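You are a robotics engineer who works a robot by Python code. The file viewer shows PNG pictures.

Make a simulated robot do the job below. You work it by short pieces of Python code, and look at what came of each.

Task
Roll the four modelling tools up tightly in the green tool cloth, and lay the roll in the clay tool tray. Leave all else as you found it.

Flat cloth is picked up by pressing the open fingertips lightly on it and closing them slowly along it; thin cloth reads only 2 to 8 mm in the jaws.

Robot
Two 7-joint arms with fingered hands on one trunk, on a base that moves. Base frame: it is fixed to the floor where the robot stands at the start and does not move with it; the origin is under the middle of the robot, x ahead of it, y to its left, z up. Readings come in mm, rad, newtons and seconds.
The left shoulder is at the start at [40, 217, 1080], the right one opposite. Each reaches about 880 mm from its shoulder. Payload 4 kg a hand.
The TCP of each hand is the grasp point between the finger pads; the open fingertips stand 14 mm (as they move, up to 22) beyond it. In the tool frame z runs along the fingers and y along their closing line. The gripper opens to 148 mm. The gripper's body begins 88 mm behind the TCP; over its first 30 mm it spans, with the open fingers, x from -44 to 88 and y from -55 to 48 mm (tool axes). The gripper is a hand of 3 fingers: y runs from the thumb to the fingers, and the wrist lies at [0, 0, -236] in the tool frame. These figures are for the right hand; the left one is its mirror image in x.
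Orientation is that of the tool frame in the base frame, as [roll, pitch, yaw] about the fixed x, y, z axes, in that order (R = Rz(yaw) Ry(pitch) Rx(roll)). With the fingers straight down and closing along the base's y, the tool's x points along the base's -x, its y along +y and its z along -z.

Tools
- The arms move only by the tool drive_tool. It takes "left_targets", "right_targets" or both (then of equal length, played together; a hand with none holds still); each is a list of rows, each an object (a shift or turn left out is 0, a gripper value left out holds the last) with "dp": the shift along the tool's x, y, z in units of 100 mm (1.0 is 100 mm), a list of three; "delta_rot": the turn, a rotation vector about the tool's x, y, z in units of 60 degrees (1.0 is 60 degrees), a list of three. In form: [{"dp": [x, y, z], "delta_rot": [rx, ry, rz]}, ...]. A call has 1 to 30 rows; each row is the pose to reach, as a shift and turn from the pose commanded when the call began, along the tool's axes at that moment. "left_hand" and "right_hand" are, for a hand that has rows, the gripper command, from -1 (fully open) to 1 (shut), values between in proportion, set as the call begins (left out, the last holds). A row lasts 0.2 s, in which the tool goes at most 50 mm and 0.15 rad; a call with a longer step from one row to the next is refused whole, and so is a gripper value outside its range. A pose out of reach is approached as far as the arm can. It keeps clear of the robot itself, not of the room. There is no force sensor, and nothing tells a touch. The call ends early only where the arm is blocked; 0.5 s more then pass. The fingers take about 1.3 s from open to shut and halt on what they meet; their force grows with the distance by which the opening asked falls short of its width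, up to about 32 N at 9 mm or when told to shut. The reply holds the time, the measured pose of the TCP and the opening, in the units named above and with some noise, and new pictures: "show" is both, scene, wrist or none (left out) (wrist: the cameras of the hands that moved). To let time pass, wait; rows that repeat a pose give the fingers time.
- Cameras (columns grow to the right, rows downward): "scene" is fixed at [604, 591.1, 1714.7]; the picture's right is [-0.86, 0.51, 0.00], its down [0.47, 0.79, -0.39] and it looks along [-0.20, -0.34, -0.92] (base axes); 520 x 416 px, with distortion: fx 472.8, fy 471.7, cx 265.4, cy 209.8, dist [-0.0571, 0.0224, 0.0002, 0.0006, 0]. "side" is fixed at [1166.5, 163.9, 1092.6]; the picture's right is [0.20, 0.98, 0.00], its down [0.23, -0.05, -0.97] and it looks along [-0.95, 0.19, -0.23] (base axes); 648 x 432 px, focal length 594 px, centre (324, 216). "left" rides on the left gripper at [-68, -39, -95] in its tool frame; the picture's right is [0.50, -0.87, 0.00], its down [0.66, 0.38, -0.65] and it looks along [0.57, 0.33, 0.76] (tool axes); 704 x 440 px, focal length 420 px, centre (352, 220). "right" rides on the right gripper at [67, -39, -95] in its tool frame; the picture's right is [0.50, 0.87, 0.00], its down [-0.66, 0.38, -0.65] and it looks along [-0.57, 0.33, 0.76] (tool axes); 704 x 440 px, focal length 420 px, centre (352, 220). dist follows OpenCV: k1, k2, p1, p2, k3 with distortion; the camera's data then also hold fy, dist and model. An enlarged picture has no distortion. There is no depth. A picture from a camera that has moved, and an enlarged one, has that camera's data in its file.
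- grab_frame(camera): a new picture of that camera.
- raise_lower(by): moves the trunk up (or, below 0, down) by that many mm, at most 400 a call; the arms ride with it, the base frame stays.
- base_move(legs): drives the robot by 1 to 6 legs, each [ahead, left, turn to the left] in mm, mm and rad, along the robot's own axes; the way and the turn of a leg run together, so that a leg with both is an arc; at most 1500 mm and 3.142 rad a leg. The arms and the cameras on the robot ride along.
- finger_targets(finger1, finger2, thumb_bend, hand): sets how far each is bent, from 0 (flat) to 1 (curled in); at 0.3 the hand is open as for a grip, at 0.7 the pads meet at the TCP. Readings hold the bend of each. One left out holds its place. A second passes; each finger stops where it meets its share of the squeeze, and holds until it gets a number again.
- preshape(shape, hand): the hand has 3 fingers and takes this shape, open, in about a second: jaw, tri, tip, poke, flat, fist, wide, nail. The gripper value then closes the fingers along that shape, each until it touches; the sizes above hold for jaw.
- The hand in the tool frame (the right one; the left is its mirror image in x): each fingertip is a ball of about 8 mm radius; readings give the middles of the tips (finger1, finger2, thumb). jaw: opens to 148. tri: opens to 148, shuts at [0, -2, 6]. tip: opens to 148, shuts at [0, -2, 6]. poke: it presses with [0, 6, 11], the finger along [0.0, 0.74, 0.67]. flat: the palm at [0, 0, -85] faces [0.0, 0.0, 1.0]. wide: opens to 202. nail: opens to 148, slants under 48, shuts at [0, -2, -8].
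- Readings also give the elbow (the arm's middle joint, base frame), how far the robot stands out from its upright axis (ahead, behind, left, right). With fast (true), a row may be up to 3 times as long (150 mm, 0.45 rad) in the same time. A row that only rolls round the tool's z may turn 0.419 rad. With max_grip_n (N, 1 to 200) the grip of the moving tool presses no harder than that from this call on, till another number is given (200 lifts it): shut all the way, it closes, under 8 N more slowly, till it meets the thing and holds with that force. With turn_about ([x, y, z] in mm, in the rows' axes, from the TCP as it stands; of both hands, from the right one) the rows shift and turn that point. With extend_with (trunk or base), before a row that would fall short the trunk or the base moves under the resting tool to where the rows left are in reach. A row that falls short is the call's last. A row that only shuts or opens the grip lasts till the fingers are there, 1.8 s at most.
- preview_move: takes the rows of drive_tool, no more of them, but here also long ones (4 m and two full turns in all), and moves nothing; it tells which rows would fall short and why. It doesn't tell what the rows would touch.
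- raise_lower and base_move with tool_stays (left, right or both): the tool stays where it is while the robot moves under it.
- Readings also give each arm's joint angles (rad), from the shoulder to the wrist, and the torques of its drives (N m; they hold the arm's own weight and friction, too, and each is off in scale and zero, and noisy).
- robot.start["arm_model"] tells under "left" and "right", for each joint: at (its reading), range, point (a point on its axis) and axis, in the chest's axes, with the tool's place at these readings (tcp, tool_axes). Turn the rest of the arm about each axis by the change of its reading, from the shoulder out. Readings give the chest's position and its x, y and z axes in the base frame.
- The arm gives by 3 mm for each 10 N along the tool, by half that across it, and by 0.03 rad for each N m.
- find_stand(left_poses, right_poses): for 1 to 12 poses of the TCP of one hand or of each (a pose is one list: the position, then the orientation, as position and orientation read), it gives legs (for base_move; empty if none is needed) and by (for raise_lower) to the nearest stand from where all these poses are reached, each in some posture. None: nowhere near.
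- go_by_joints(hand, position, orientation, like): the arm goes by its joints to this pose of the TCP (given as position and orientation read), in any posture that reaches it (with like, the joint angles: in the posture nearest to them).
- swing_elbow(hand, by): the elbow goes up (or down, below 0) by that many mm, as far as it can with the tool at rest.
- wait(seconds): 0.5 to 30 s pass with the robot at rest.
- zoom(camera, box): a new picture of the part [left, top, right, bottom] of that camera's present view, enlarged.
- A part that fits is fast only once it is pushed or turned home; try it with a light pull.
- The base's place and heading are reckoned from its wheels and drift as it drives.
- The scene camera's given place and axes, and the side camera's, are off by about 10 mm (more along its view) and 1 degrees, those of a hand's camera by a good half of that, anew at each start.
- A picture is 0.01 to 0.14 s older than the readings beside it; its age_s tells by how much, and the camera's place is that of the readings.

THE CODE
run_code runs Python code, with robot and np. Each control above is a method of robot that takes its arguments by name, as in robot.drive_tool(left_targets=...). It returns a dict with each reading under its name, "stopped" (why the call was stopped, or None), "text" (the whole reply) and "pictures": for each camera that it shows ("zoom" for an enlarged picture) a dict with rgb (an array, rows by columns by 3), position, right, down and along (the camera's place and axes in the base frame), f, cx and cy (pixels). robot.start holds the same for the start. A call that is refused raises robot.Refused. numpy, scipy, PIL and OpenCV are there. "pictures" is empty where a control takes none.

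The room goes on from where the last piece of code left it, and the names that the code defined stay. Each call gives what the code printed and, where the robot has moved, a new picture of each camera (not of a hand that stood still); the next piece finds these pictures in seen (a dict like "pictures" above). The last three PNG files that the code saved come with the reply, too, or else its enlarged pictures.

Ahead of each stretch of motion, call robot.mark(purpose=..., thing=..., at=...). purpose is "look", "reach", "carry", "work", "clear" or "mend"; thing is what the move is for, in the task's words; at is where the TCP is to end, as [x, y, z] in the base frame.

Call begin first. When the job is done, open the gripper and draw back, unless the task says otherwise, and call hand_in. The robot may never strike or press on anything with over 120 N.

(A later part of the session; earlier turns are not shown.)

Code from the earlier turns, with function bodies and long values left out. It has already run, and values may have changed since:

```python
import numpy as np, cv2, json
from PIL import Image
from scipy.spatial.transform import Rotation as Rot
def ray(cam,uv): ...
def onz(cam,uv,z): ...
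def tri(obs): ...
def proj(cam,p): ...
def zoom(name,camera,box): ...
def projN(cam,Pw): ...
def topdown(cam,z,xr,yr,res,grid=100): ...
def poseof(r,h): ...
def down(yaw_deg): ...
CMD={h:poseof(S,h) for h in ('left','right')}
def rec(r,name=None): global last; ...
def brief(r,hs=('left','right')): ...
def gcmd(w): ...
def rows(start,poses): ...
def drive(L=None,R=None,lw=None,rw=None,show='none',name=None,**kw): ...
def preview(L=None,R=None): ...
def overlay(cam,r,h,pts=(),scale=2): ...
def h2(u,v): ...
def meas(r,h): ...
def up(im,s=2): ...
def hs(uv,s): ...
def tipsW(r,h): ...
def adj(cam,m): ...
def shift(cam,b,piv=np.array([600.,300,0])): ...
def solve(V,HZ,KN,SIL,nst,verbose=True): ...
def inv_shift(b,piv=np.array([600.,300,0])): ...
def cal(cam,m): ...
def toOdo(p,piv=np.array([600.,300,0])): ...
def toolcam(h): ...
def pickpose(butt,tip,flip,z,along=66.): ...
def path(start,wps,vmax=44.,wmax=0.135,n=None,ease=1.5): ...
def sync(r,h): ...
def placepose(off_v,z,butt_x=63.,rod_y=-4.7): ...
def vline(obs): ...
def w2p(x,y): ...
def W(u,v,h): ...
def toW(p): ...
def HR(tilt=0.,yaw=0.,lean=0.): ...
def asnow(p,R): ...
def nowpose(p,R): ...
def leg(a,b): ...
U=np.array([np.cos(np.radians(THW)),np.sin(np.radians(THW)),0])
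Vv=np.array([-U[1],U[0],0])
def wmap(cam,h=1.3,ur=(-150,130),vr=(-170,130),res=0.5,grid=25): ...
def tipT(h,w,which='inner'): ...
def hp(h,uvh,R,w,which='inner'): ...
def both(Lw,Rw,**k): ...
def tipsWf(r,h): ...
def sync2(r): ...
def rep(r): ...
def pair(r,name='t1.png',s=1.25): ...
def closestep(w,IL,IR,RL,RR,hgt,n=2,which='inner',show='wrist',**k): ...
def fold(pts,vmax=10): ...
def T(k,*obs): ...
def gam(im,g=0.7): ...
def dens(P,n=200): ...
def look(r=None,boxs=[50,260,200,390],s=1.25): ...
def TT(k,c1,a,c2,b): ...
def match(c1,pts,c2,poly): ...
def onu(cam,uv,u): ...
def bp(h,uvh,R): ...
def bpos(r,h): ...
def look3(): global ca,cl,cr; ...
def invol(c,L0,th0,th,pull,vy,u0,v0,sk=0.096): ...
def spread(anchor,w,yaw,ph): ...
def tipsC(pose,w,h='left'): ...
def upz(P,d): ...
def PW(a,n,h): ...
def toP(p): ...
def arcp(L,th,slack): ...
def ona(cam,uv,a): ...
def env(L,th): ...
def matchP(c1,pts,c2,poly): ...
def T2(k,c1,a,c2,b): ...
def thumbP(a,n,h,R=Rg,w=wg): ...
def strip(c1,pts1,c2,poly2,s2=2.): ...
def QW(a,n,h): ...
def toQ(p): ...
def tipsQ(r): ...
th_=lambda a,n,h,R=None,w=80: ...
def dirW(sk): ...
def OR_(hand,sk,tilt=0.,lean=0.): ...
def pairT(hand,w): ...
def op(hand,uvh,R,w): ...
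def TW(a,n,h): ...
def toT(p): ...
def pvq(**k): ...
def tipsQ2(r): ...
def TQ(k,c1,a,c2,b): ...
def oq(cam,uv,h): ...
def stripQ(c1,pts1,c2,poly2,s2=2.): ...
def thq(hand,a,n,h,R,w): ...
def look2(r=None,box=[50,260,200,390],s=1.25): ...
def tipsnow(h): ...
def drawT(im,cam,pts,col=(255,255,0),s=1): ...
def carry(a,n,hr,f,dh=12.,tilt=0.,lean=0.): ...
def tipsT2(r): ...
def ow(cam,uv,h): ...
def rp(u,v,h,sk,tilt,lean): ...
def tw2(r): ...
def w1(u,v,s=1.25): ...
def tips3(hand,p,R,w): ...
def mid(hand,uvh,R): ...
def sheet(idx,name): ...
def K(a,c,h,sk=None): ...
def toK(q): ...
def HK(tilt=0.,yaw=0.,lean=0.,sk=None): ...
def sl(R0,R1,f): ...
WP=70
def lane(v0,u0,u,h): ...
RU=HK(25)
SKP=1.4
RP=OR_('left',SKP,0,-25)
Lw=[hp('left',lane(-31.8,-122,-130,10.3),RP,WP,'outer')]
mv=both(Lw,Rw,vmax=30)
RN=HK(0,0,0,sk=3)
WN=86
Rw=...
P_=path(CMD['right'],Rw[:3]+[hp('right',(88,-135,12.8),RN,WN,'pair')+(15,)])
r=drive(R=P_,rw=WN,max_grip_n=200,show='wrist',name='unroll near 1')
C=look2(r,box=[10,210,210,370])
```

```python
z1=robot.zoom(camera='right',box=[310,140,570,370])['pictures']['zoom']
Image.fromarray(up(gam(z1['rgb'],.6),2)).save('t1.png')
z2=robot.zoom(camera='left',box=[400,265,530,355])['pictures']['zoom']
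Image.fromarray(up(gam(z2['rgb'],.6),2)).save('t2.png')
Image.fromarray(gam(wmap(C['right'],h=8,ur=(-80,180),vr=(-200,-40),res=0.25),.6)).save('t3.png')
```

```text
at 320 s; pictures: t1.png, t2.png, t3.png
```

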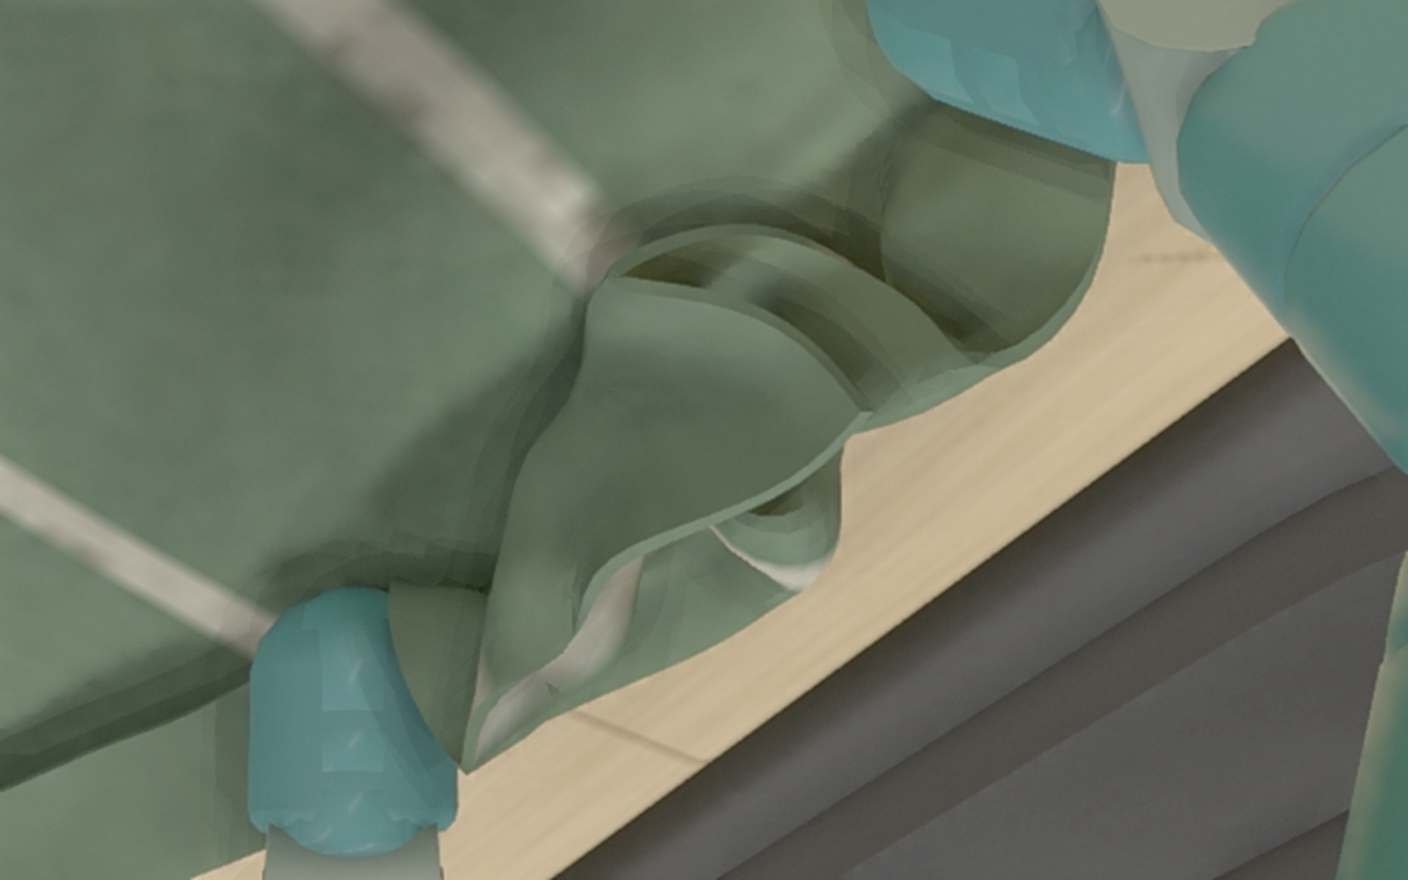

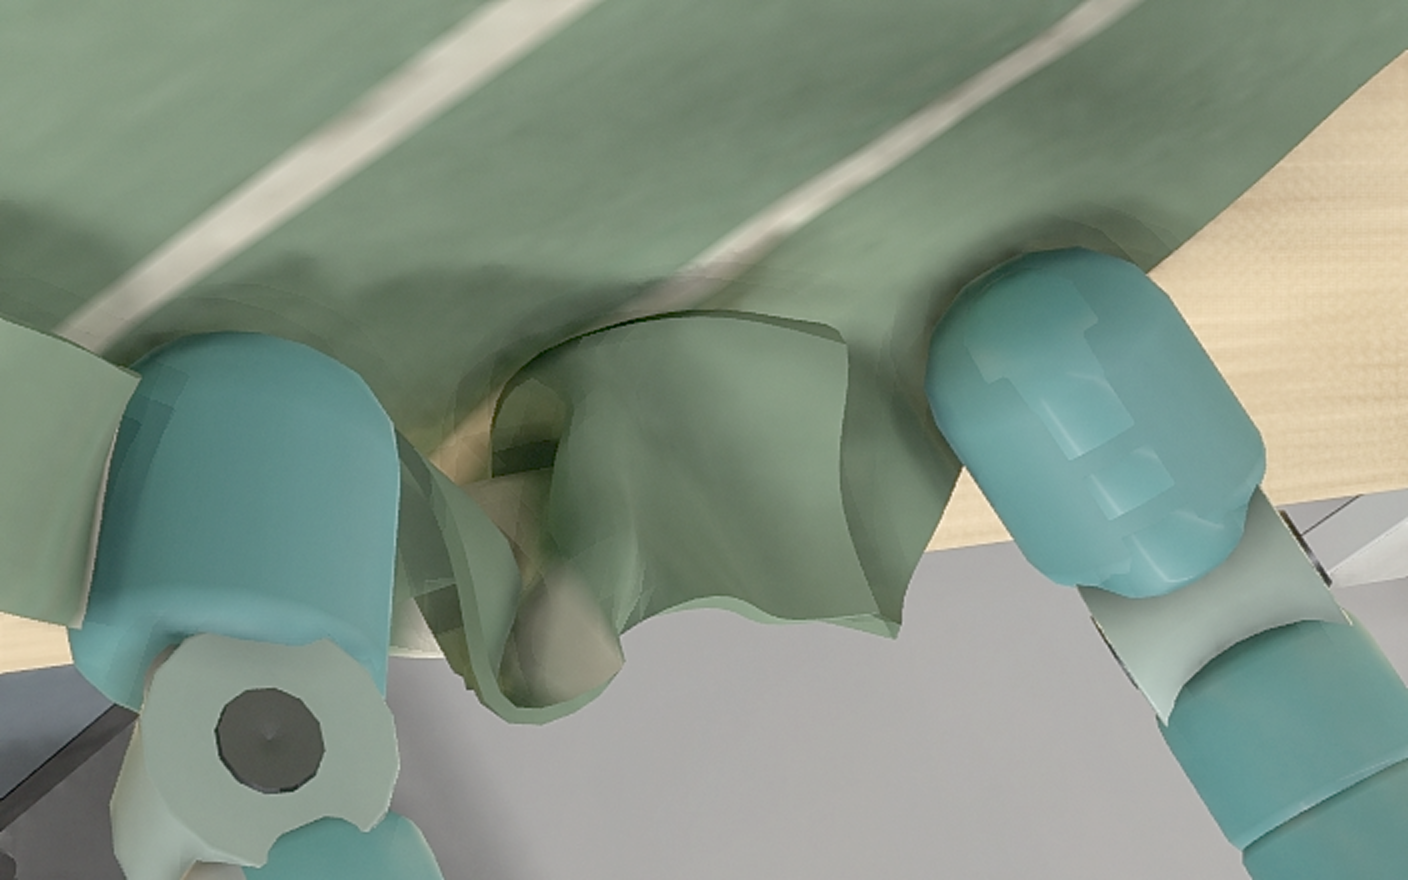

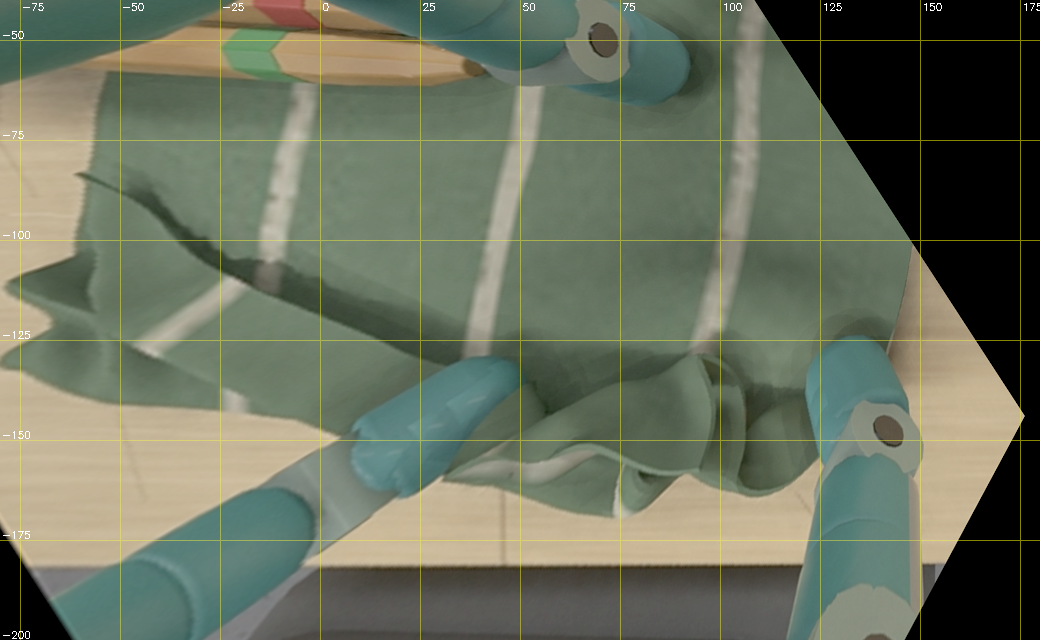

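```python
RS=Rot.from_rotvec(dirW(-22)*np.radians(-2.5))*HR(0,-22,0); w0=24
p1,_=hp('right',(98,-84,9.2),RS,w0,'thumb')
print(tips3('right',p1,RS,w0))
pc,Rc=CMD['right']
P_=path(CMD['right'],[(pc+np.array([0,0,11])+4*Vv,sl(Rc,RS,.1),7),(p1+[0,0,14],RS),(p1,RS,7)])
print(len(P_),pvq(R=P_))
ey=RS.apply([0,1,0])
sp=[(p1+ey*d,RS) for d in (17,29,40,52,60,62)]
print(tips3('right',sp[-1][0],RS,148),pvq(R=P_+sp))
robot.mark(purpose='mend',thing='green tool cloth',at=[float(x) for x in p1])
r=drive(R=P_,rw=w0,max_grip_n=200,show='wrist',name='pin for spread')
print(tw2(r),r['right_grip_width'])
C=look2(r,box=[10,210,210,370])
```

```text
[[102.8, -118.3, 10.5], [70.7, -105.3, 10.5], [98.0, -84.0, 9.2]]
9 every row is in reach
[[117.8, -224.5, 14.6], [-13.9, -171.3, 14.6], [98.0, -84.0, 9.2]] every row is in reach
{'left': [[-129.7, -33.2, 8.9], [-71.0, -68.5, 35.8], [-72.1, 4.8, 35.2]], 'right': [[102.1, -116.3, 11.9], [71.2, -104.1, 11.3], [98.1, -82.4, 10.4]]} 23.9
at 322 s; pictures: scene, right, side, t1.png, t2.png
```

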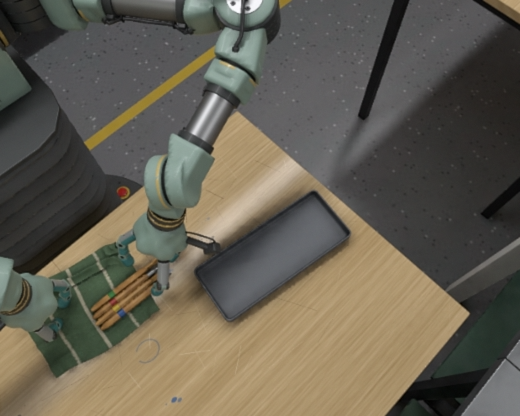

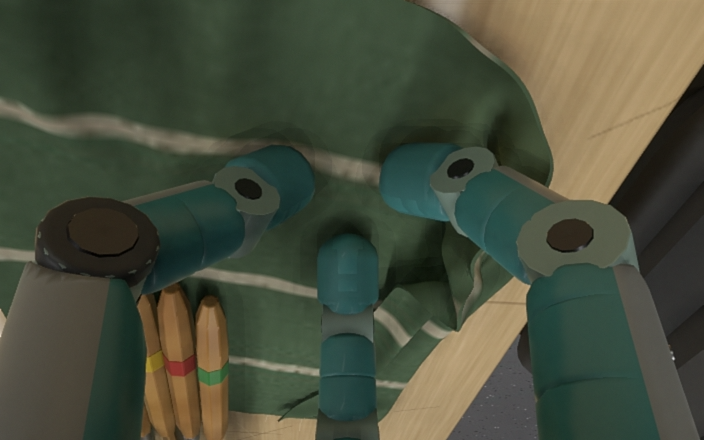

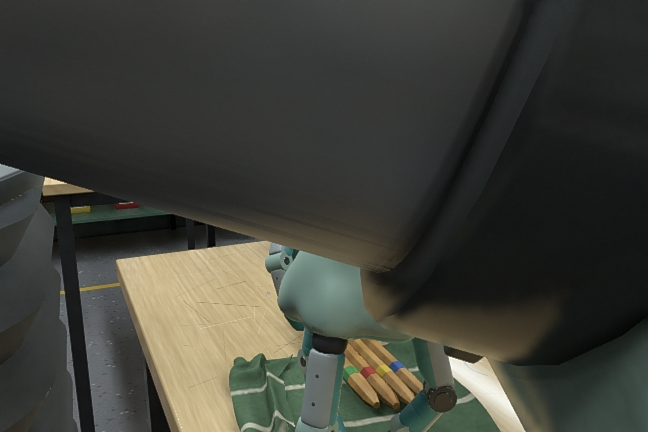

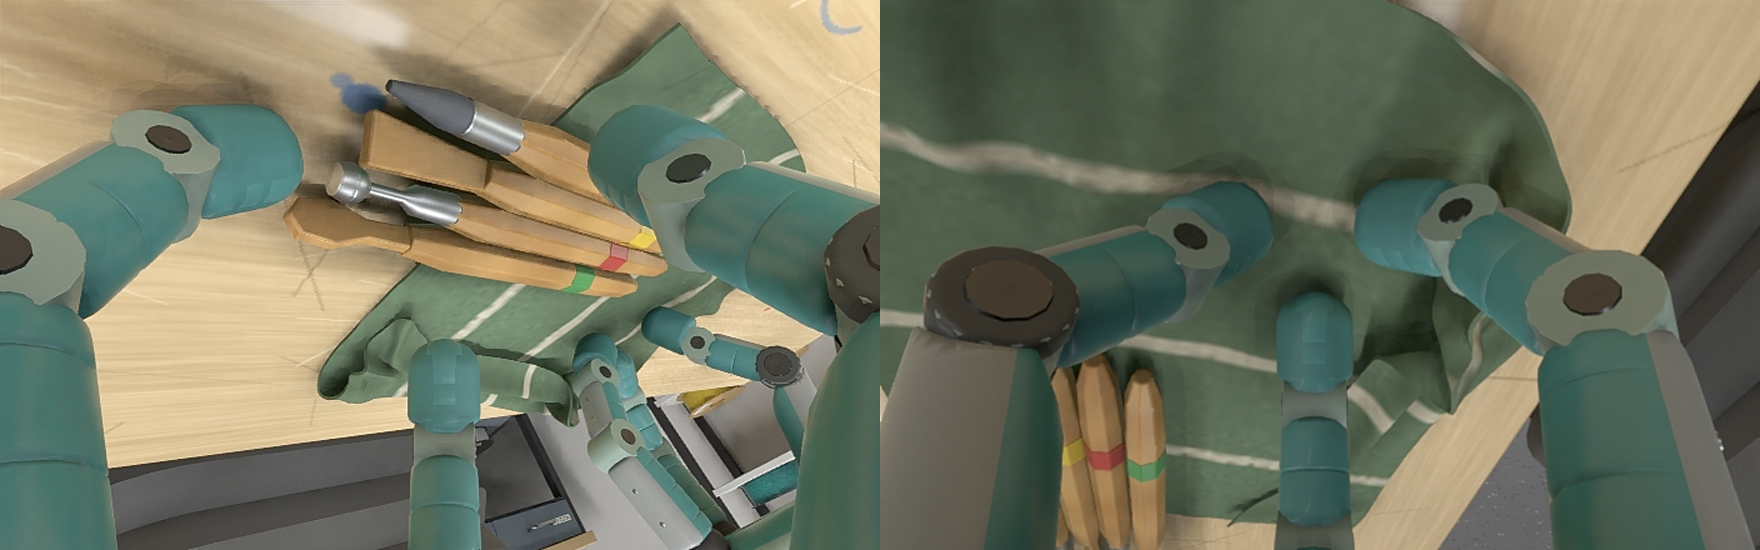

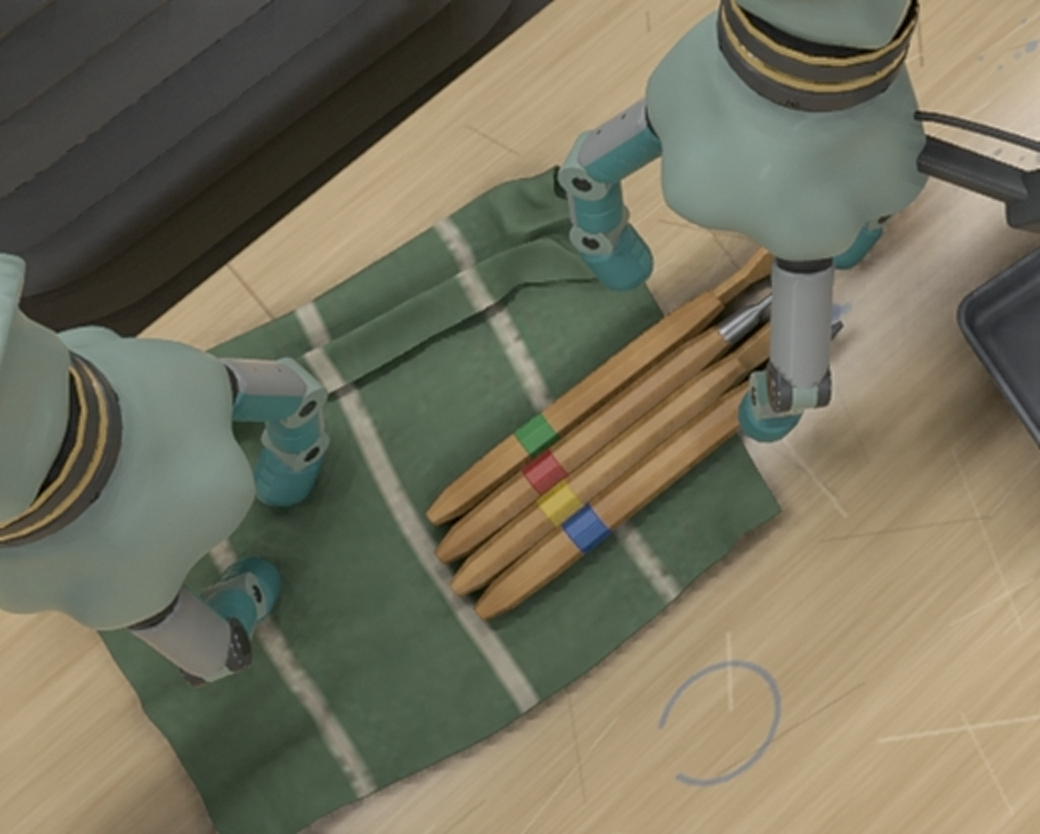

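```python
sp=[(p1+ey*d+np.array([0,0,-0.8]),RS) for d in (17,29,40,52,60,62)]
robot.mark(purpose='mend',thing='green tool cloth',at=[float(x) for x in sp[-1][0]])
r=drive(R=sp,rw=148,max_grip_n=200,show='wrist',name='spread near corner')
print(tw2(r),r['right_grip_width'])
C=look2(r,box=[10,210,210,370])
Image.fromarray(gam(wmap(C['scene'],h=5,ur=(-140,180),vr=(-200,50),res=0.33),.7)).save('t3.png')
```

```text
{'left': [[-129.8, -33.2, 9.0], [-71.1, -68.5, 35.9], [-72.2, 4.8, 35.3]], 'right': [[117.5, -224.4, 13.2], [-13.9, -170.6, 13.8], [97.9, -83.5, 8.8]]} 147.9
at 324 s; pictures: scene, right, side, t1.png, t2.png, t3.png
```

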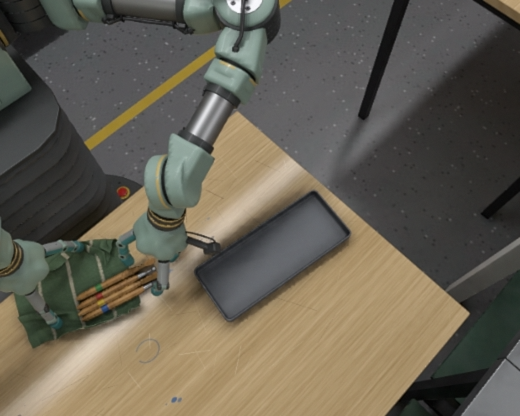

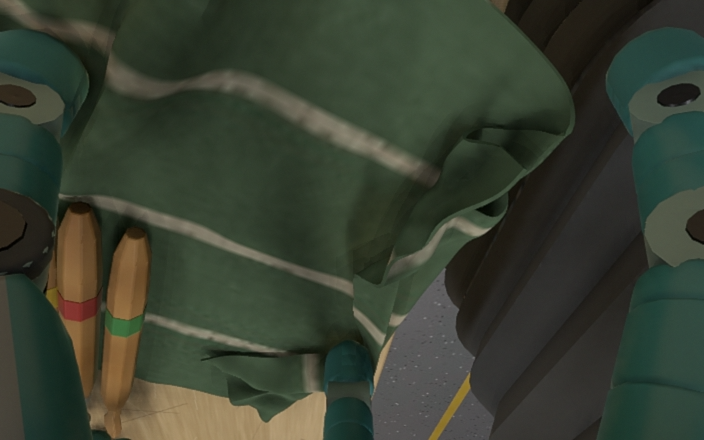

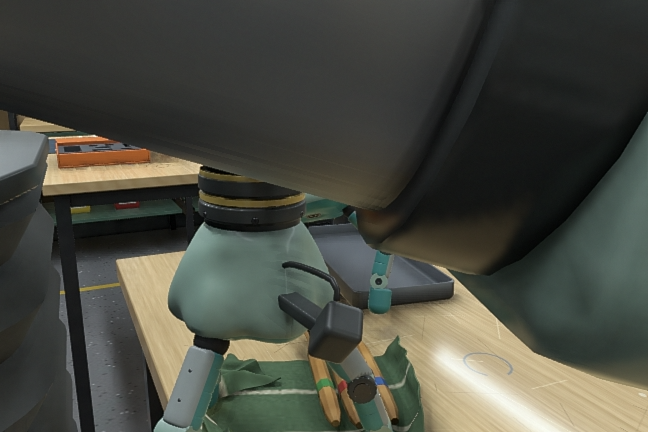

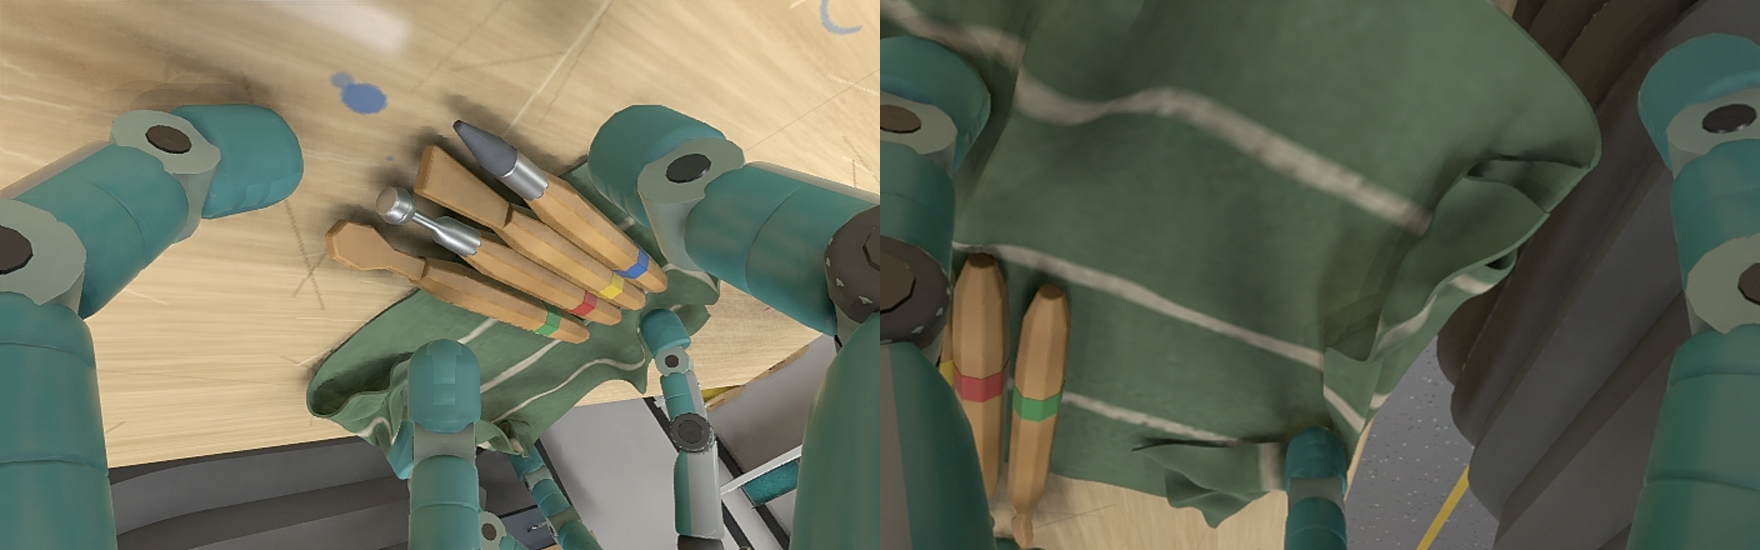

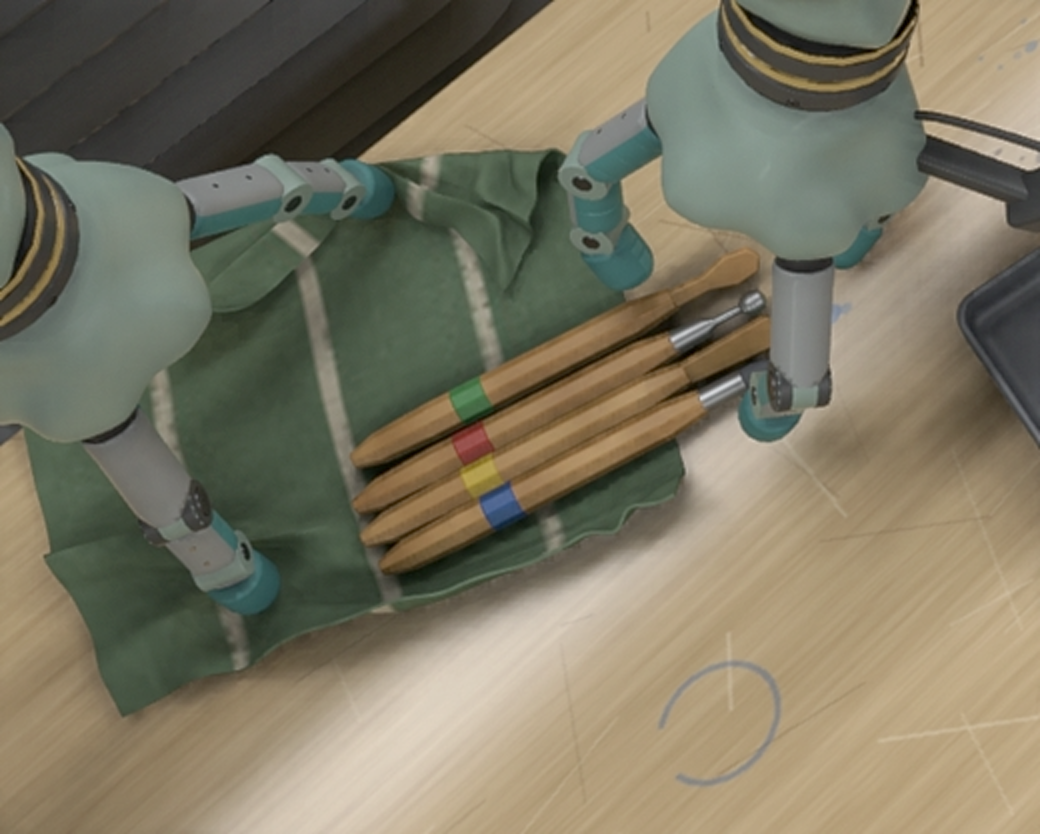

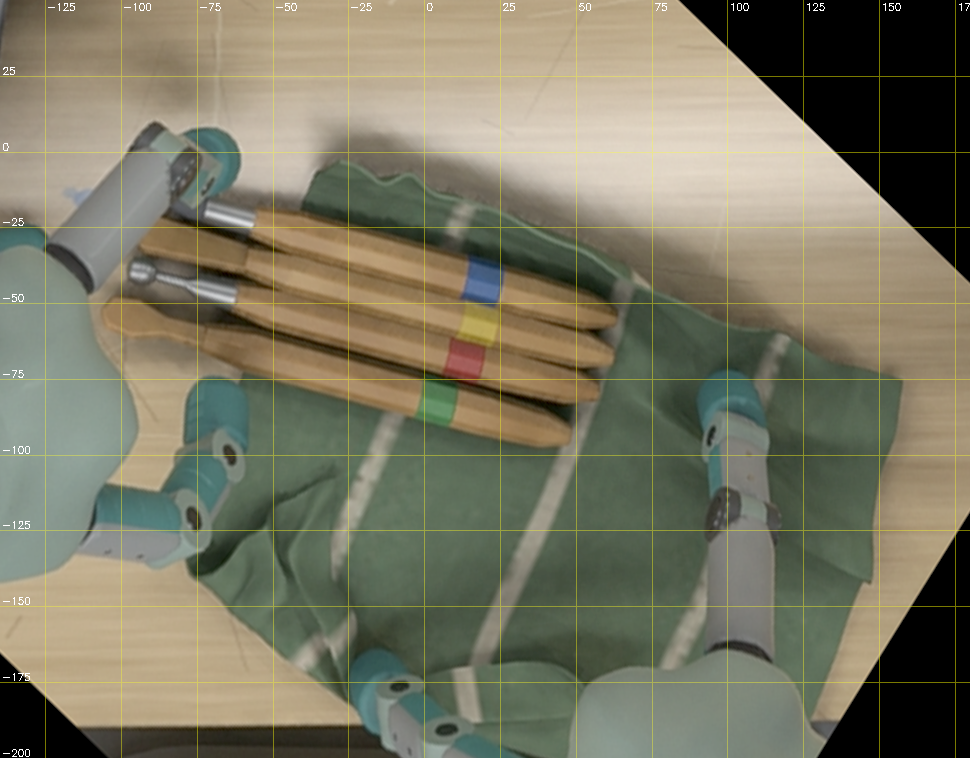

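```python
z1=robot.zoom(camera='right',box=[320,90,600,380])['pictures']['zoom']
Image.fromarray(up(gam(z1['rgb'],.55),2)).save('t1.png')
z2=robot.zoom(camera='left',box=[230,200,600,400])['pictures']['zoom']
Image.fromarray(up(gam(z2['rgb'],.6),2)).save('t2.png')
Image.fromarray(gam(wmap(C['right'],h=6,ur=(-90,180),vr=(-250,-60),res=0.25),.55)).save('t3.png')
print(r['right_fingertips'],r['right_joint torques'])
```

```text
[[71.3, 41.0, 6.6], [-70.6, 40.9, 5.9], [-0.1, -82.1, 6.3]] [14.92, -0.7, 4.64, 2.0, 0.32, 0.31, 0.06]
at 324 s; pictures: t1.png, t2.png, t3.png
```

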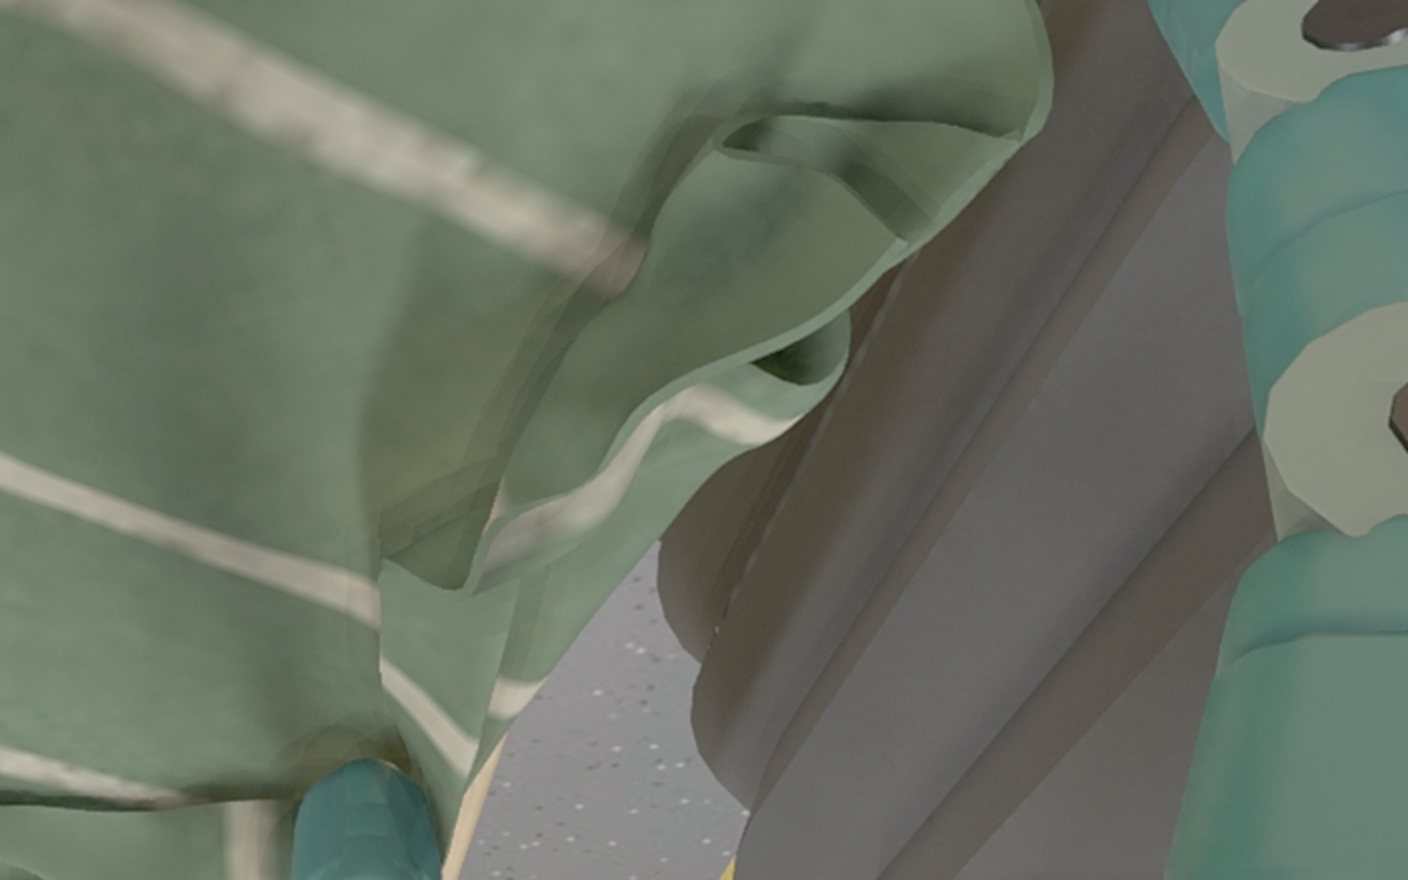

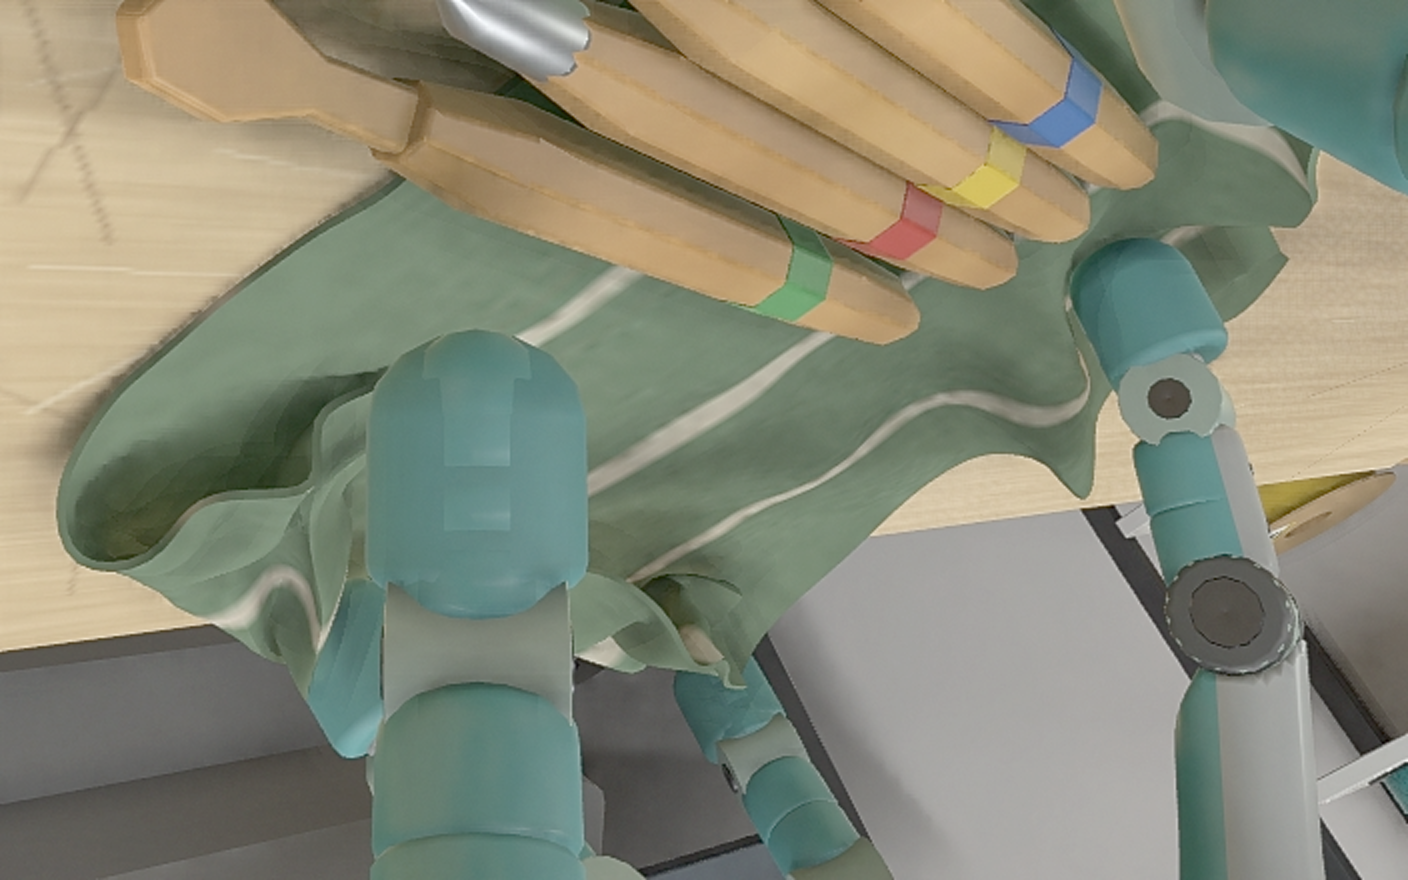

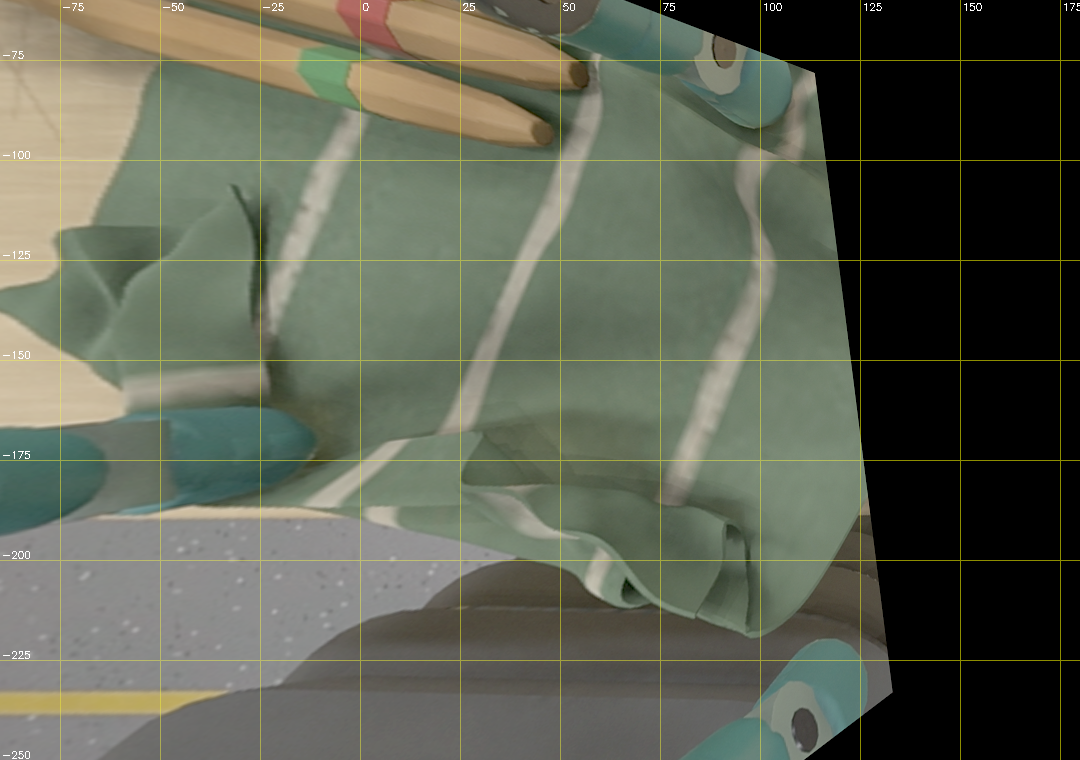

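```python
RS2=Rot.from_rotvec(dirW(-22)*np.radians(-11.5))*HR(0,-22,0)
Rw=[hp('right',(98,-82,6.8),RS2,148,'thumb')+(8,),hp('right',(100,-18,6.8),RS2,148,'thumb')+(12,)]
P_=path(CMD['right'],Rw); print(len(P_),pvq(R=P_))
for p,R in P_: print(tips3('right',p,R,148))
robot.mark(purpose='mend',thing='green tool cloth',at=[float(x) for x in Rw[-1][0]])
r=drive(R=P_,show='wrist',name='draw cloth back')
print(tw2(r),r['right_grip_width'])
C=look2(r,box=[10,210,210,370])
Image.fromarray(gam(wmap(C['scene'],h=5,ur=(-140,180),vr=(-200,50),res=0.33),.7)).save('t3.png')
```

```text
9 every row is in reach
[[117.8, -224.5, 17.2], [-13.9, -171.3, 17.2], [97.9, -84.1, 8.9]]
[[118.1, -222.9, 26.8], [-13.6, -169.7, 26.8], [97.9, -83.4, 9.4]]
[[119.1, -214.7, 31.3], [-12.6, -161.5, 31.3], [98.4, -76.4, 6.8]]
[[119.5, -203.6, 31.3], [-12.2, -150.4, 31.3], [98.8, -65.3, 6.8]]
[[119.8, -192.5, 31.3], [-11.9, -139.3, 31.3], [99.1, -54.1, 6.8]]
[[120.1, -181.4, 31.3], [-11.6, -128.2, 31.3], [99.4, -43.0, 6.8]]
[[120.3, -170.3, 31.3], [-11.3, -117.1, 31.3], [99.7, -31.9, 6.8]]
[[120.6, -160.1, 31.3], [-11.1, -106.9, 31.3], [99.9, -21.7, 6.8]]
[[120.7, -156.4, 31.3], [-11.0, -103.2, 31.3], [100.0, -18.0, 6.8]]
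{'left': [[-129.8, -33.2, 9.0], [-71.1, -68.5, 35.9], [-72.2, 4.8, 35.3]], 'right': [[120.3, -157.4, 31.1], [-11.1, -103.7, 31.6], [100.0, -18.1, 8.7]]} 146.9
at 327 s; pictures: scene, right, side, t1.png, t2.png, t3.png
```

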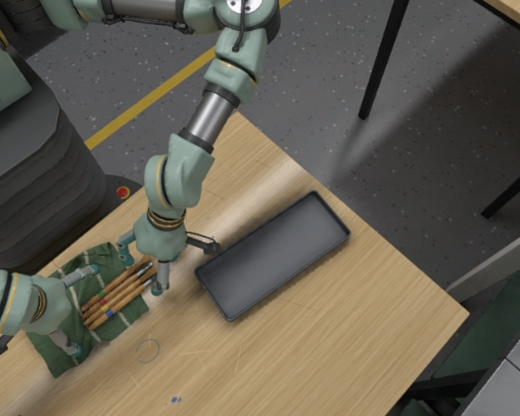

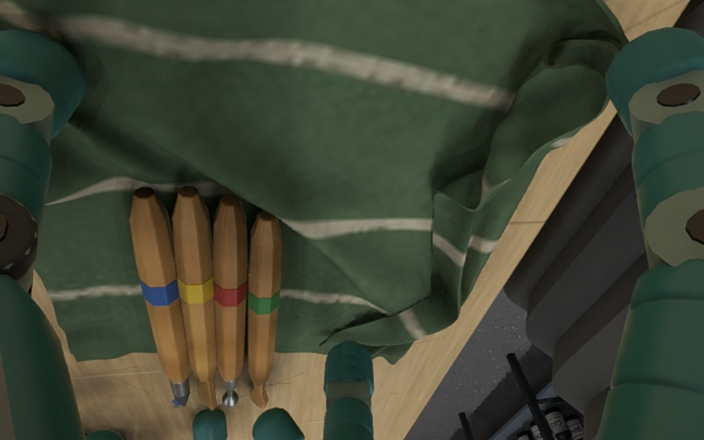

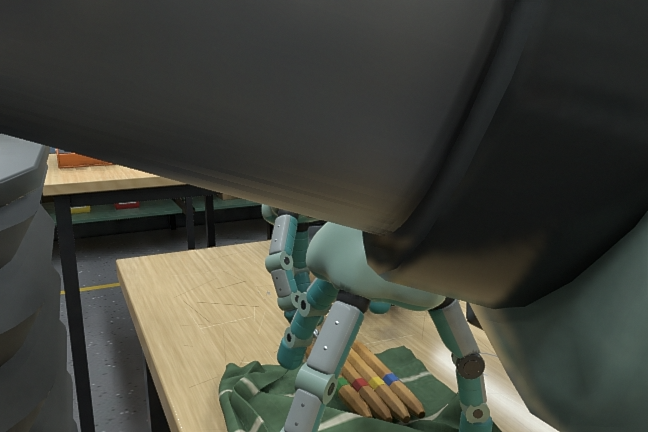

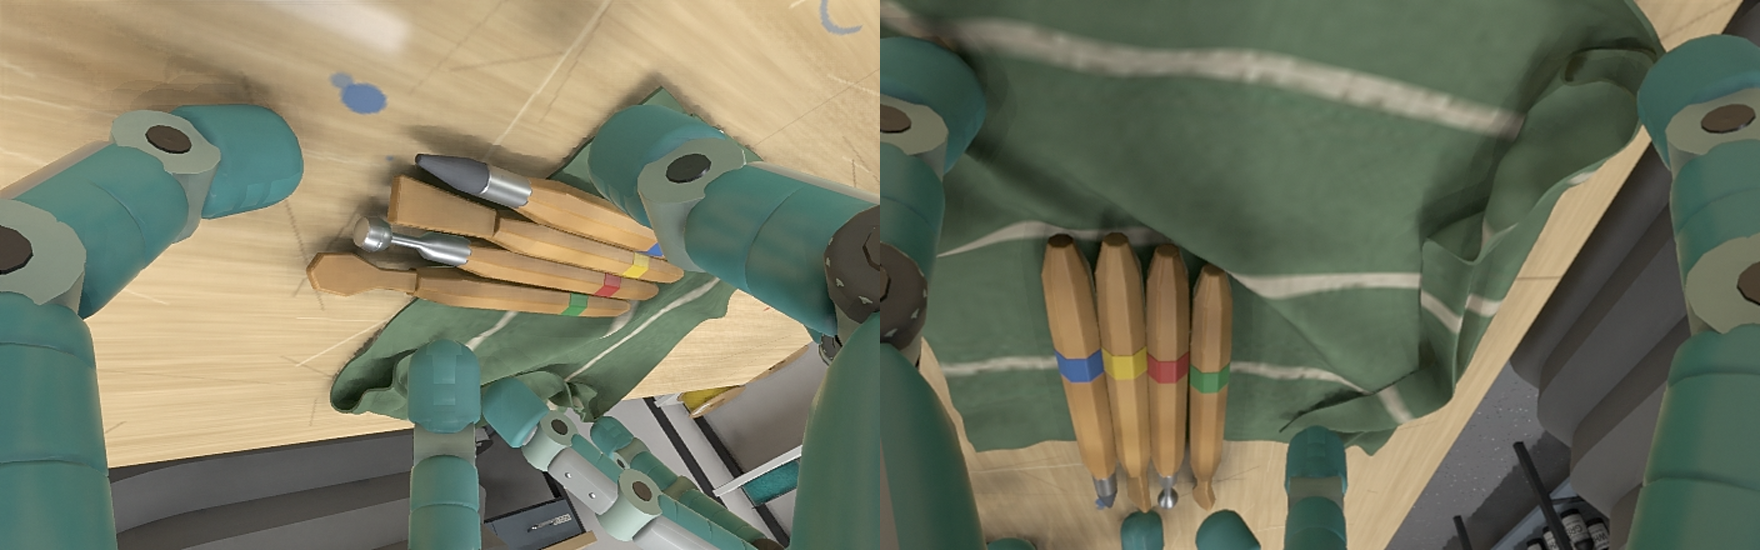

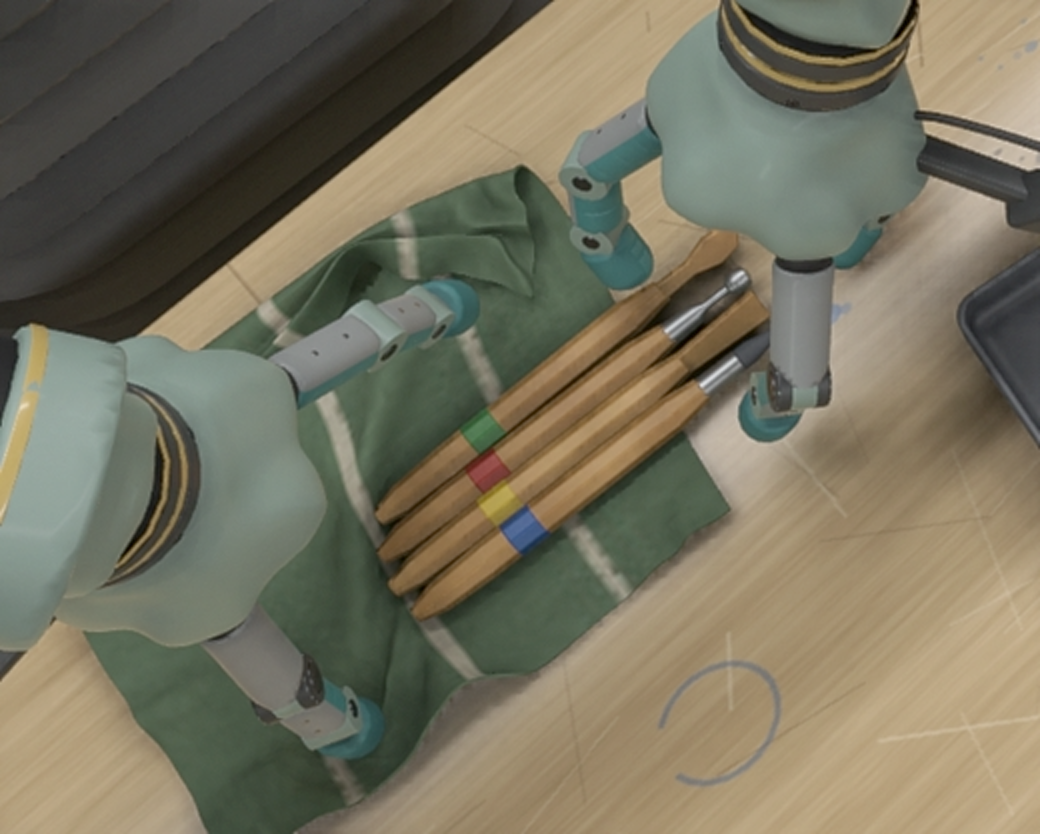

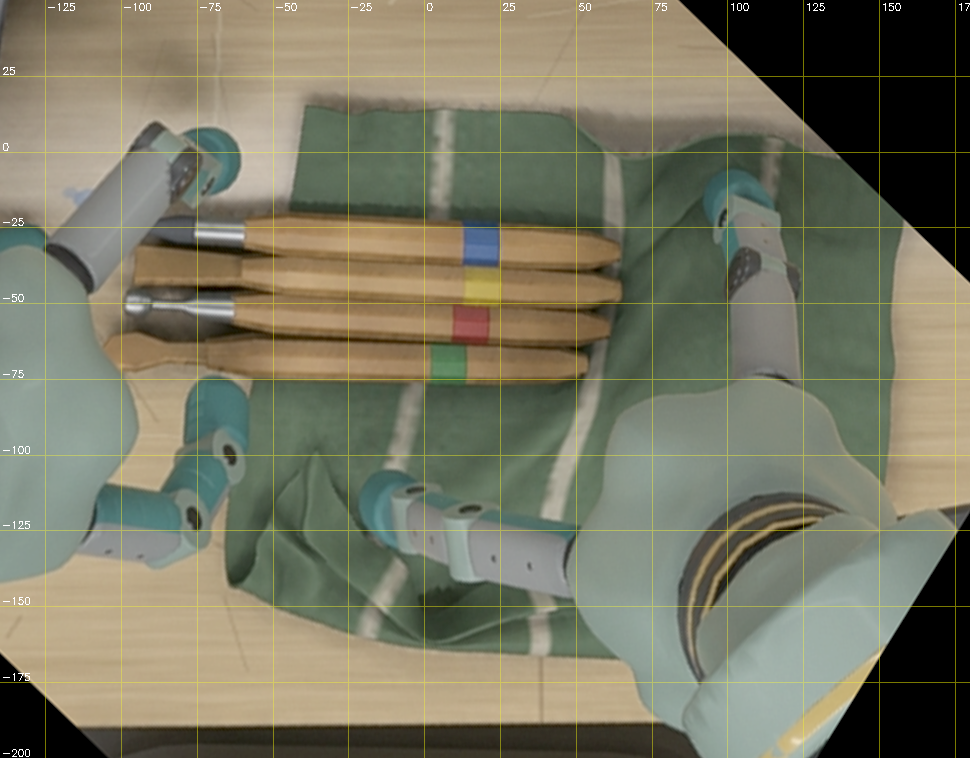

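```python
SKP=-2.0
RP=OR_('left',SKP,0,-25)
P_=path(CMD['right'],[hp('right',(113,-24,7.0),RS2,148,'thumb')+(7,)])
robot.mark(purpose='mend',thing='green tool cloth',at=[float(x) for x in P_[-1][0]])
r=drive(R=P_,name='smooth wrinkle')
RW=HK(0,0,0,sk=-6)
pc,Rc=CMD['right']
Rw=[(pc+np.array([0,0,22])+4*U,Rc,12),mid('right',(150,-55,62),RW)]
Lw=[hp('left',lane(-45.7+1.5,-107,-117,12.8),RP,WP,'outer')]
mv=both(Lw,Rw,vmax=30)
robot.mark(purpose='mend',thing='modelling tools',at=[float(x) for x in Lw[-1][0]])
r=drive(R=mv['R'][:2],L=mv['L'][:2],name='lift thumb') if False else None
# the thumb is off the cloth after the first row; the hand narrows on its way
mv['R'][0]=(pc+np.array([0,0,9]),Rc); mv['R'][1]=(pc+np.array([0,0,22])+4*U,Rc)
print(pvq(**mv)); 
for p,R in mv['R']: print(toW(p).round(0))
```

```text
every row is in reach
[ 83. -97.  38.]
[ 87. -97.  51.]
[ 88. -97.  53.]
[102. -90.  62.]
[123. -75.  66.]
[143. -60.  68.]
[150. -55.  68.]
at 328 s; pictures: scene, right, side
```

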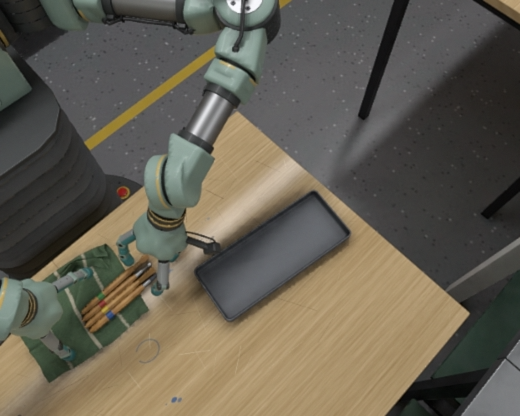

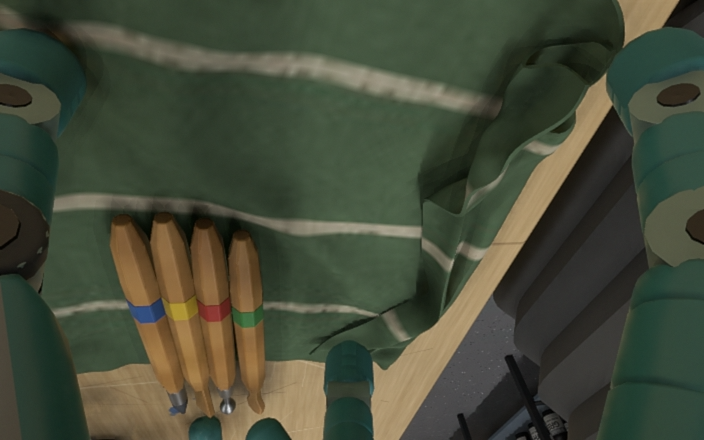

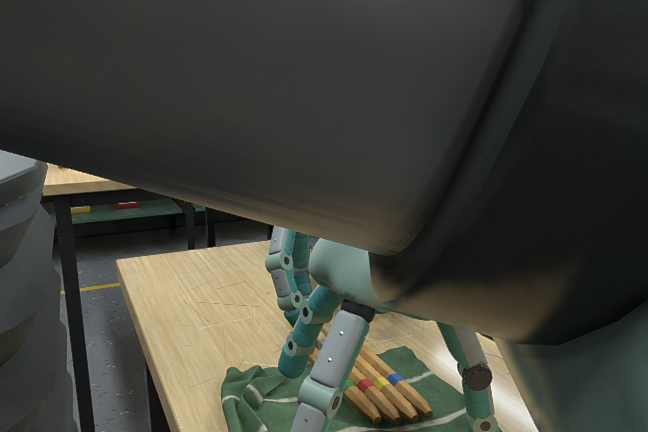

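```python
Rw=[(pc+np.array([0,0,12]),Rc,8),(pc+np.array([0,0,30])+14*U,Rc,16)]
mv=both(Lw,Rw,vmax=16)
r=drive(**mv,show='wrist',name='behind R+Y')
print(tw2(r))
C=look2(r,box=[10,210,210,370])
Image.fromarray(gam(wmap(C['scene'],h=8.5,ur=(-140,180),vr=(-200,50),res=0.33),.7)).save('t3.png')
```

```text
{'left': [[-117.2, -44.9, 12.3], [-60.4, -83.3, 39.0], [-57.7, -10.1, 38.8]], 'right': [[147.2, -161.8, 61.8], [15.8, -108.2, 62.7], [126.7, -22.7, 38.2]]}
at 329 s; pictures: scene, right, left, side, t1.png, t2.png, t3.png
```

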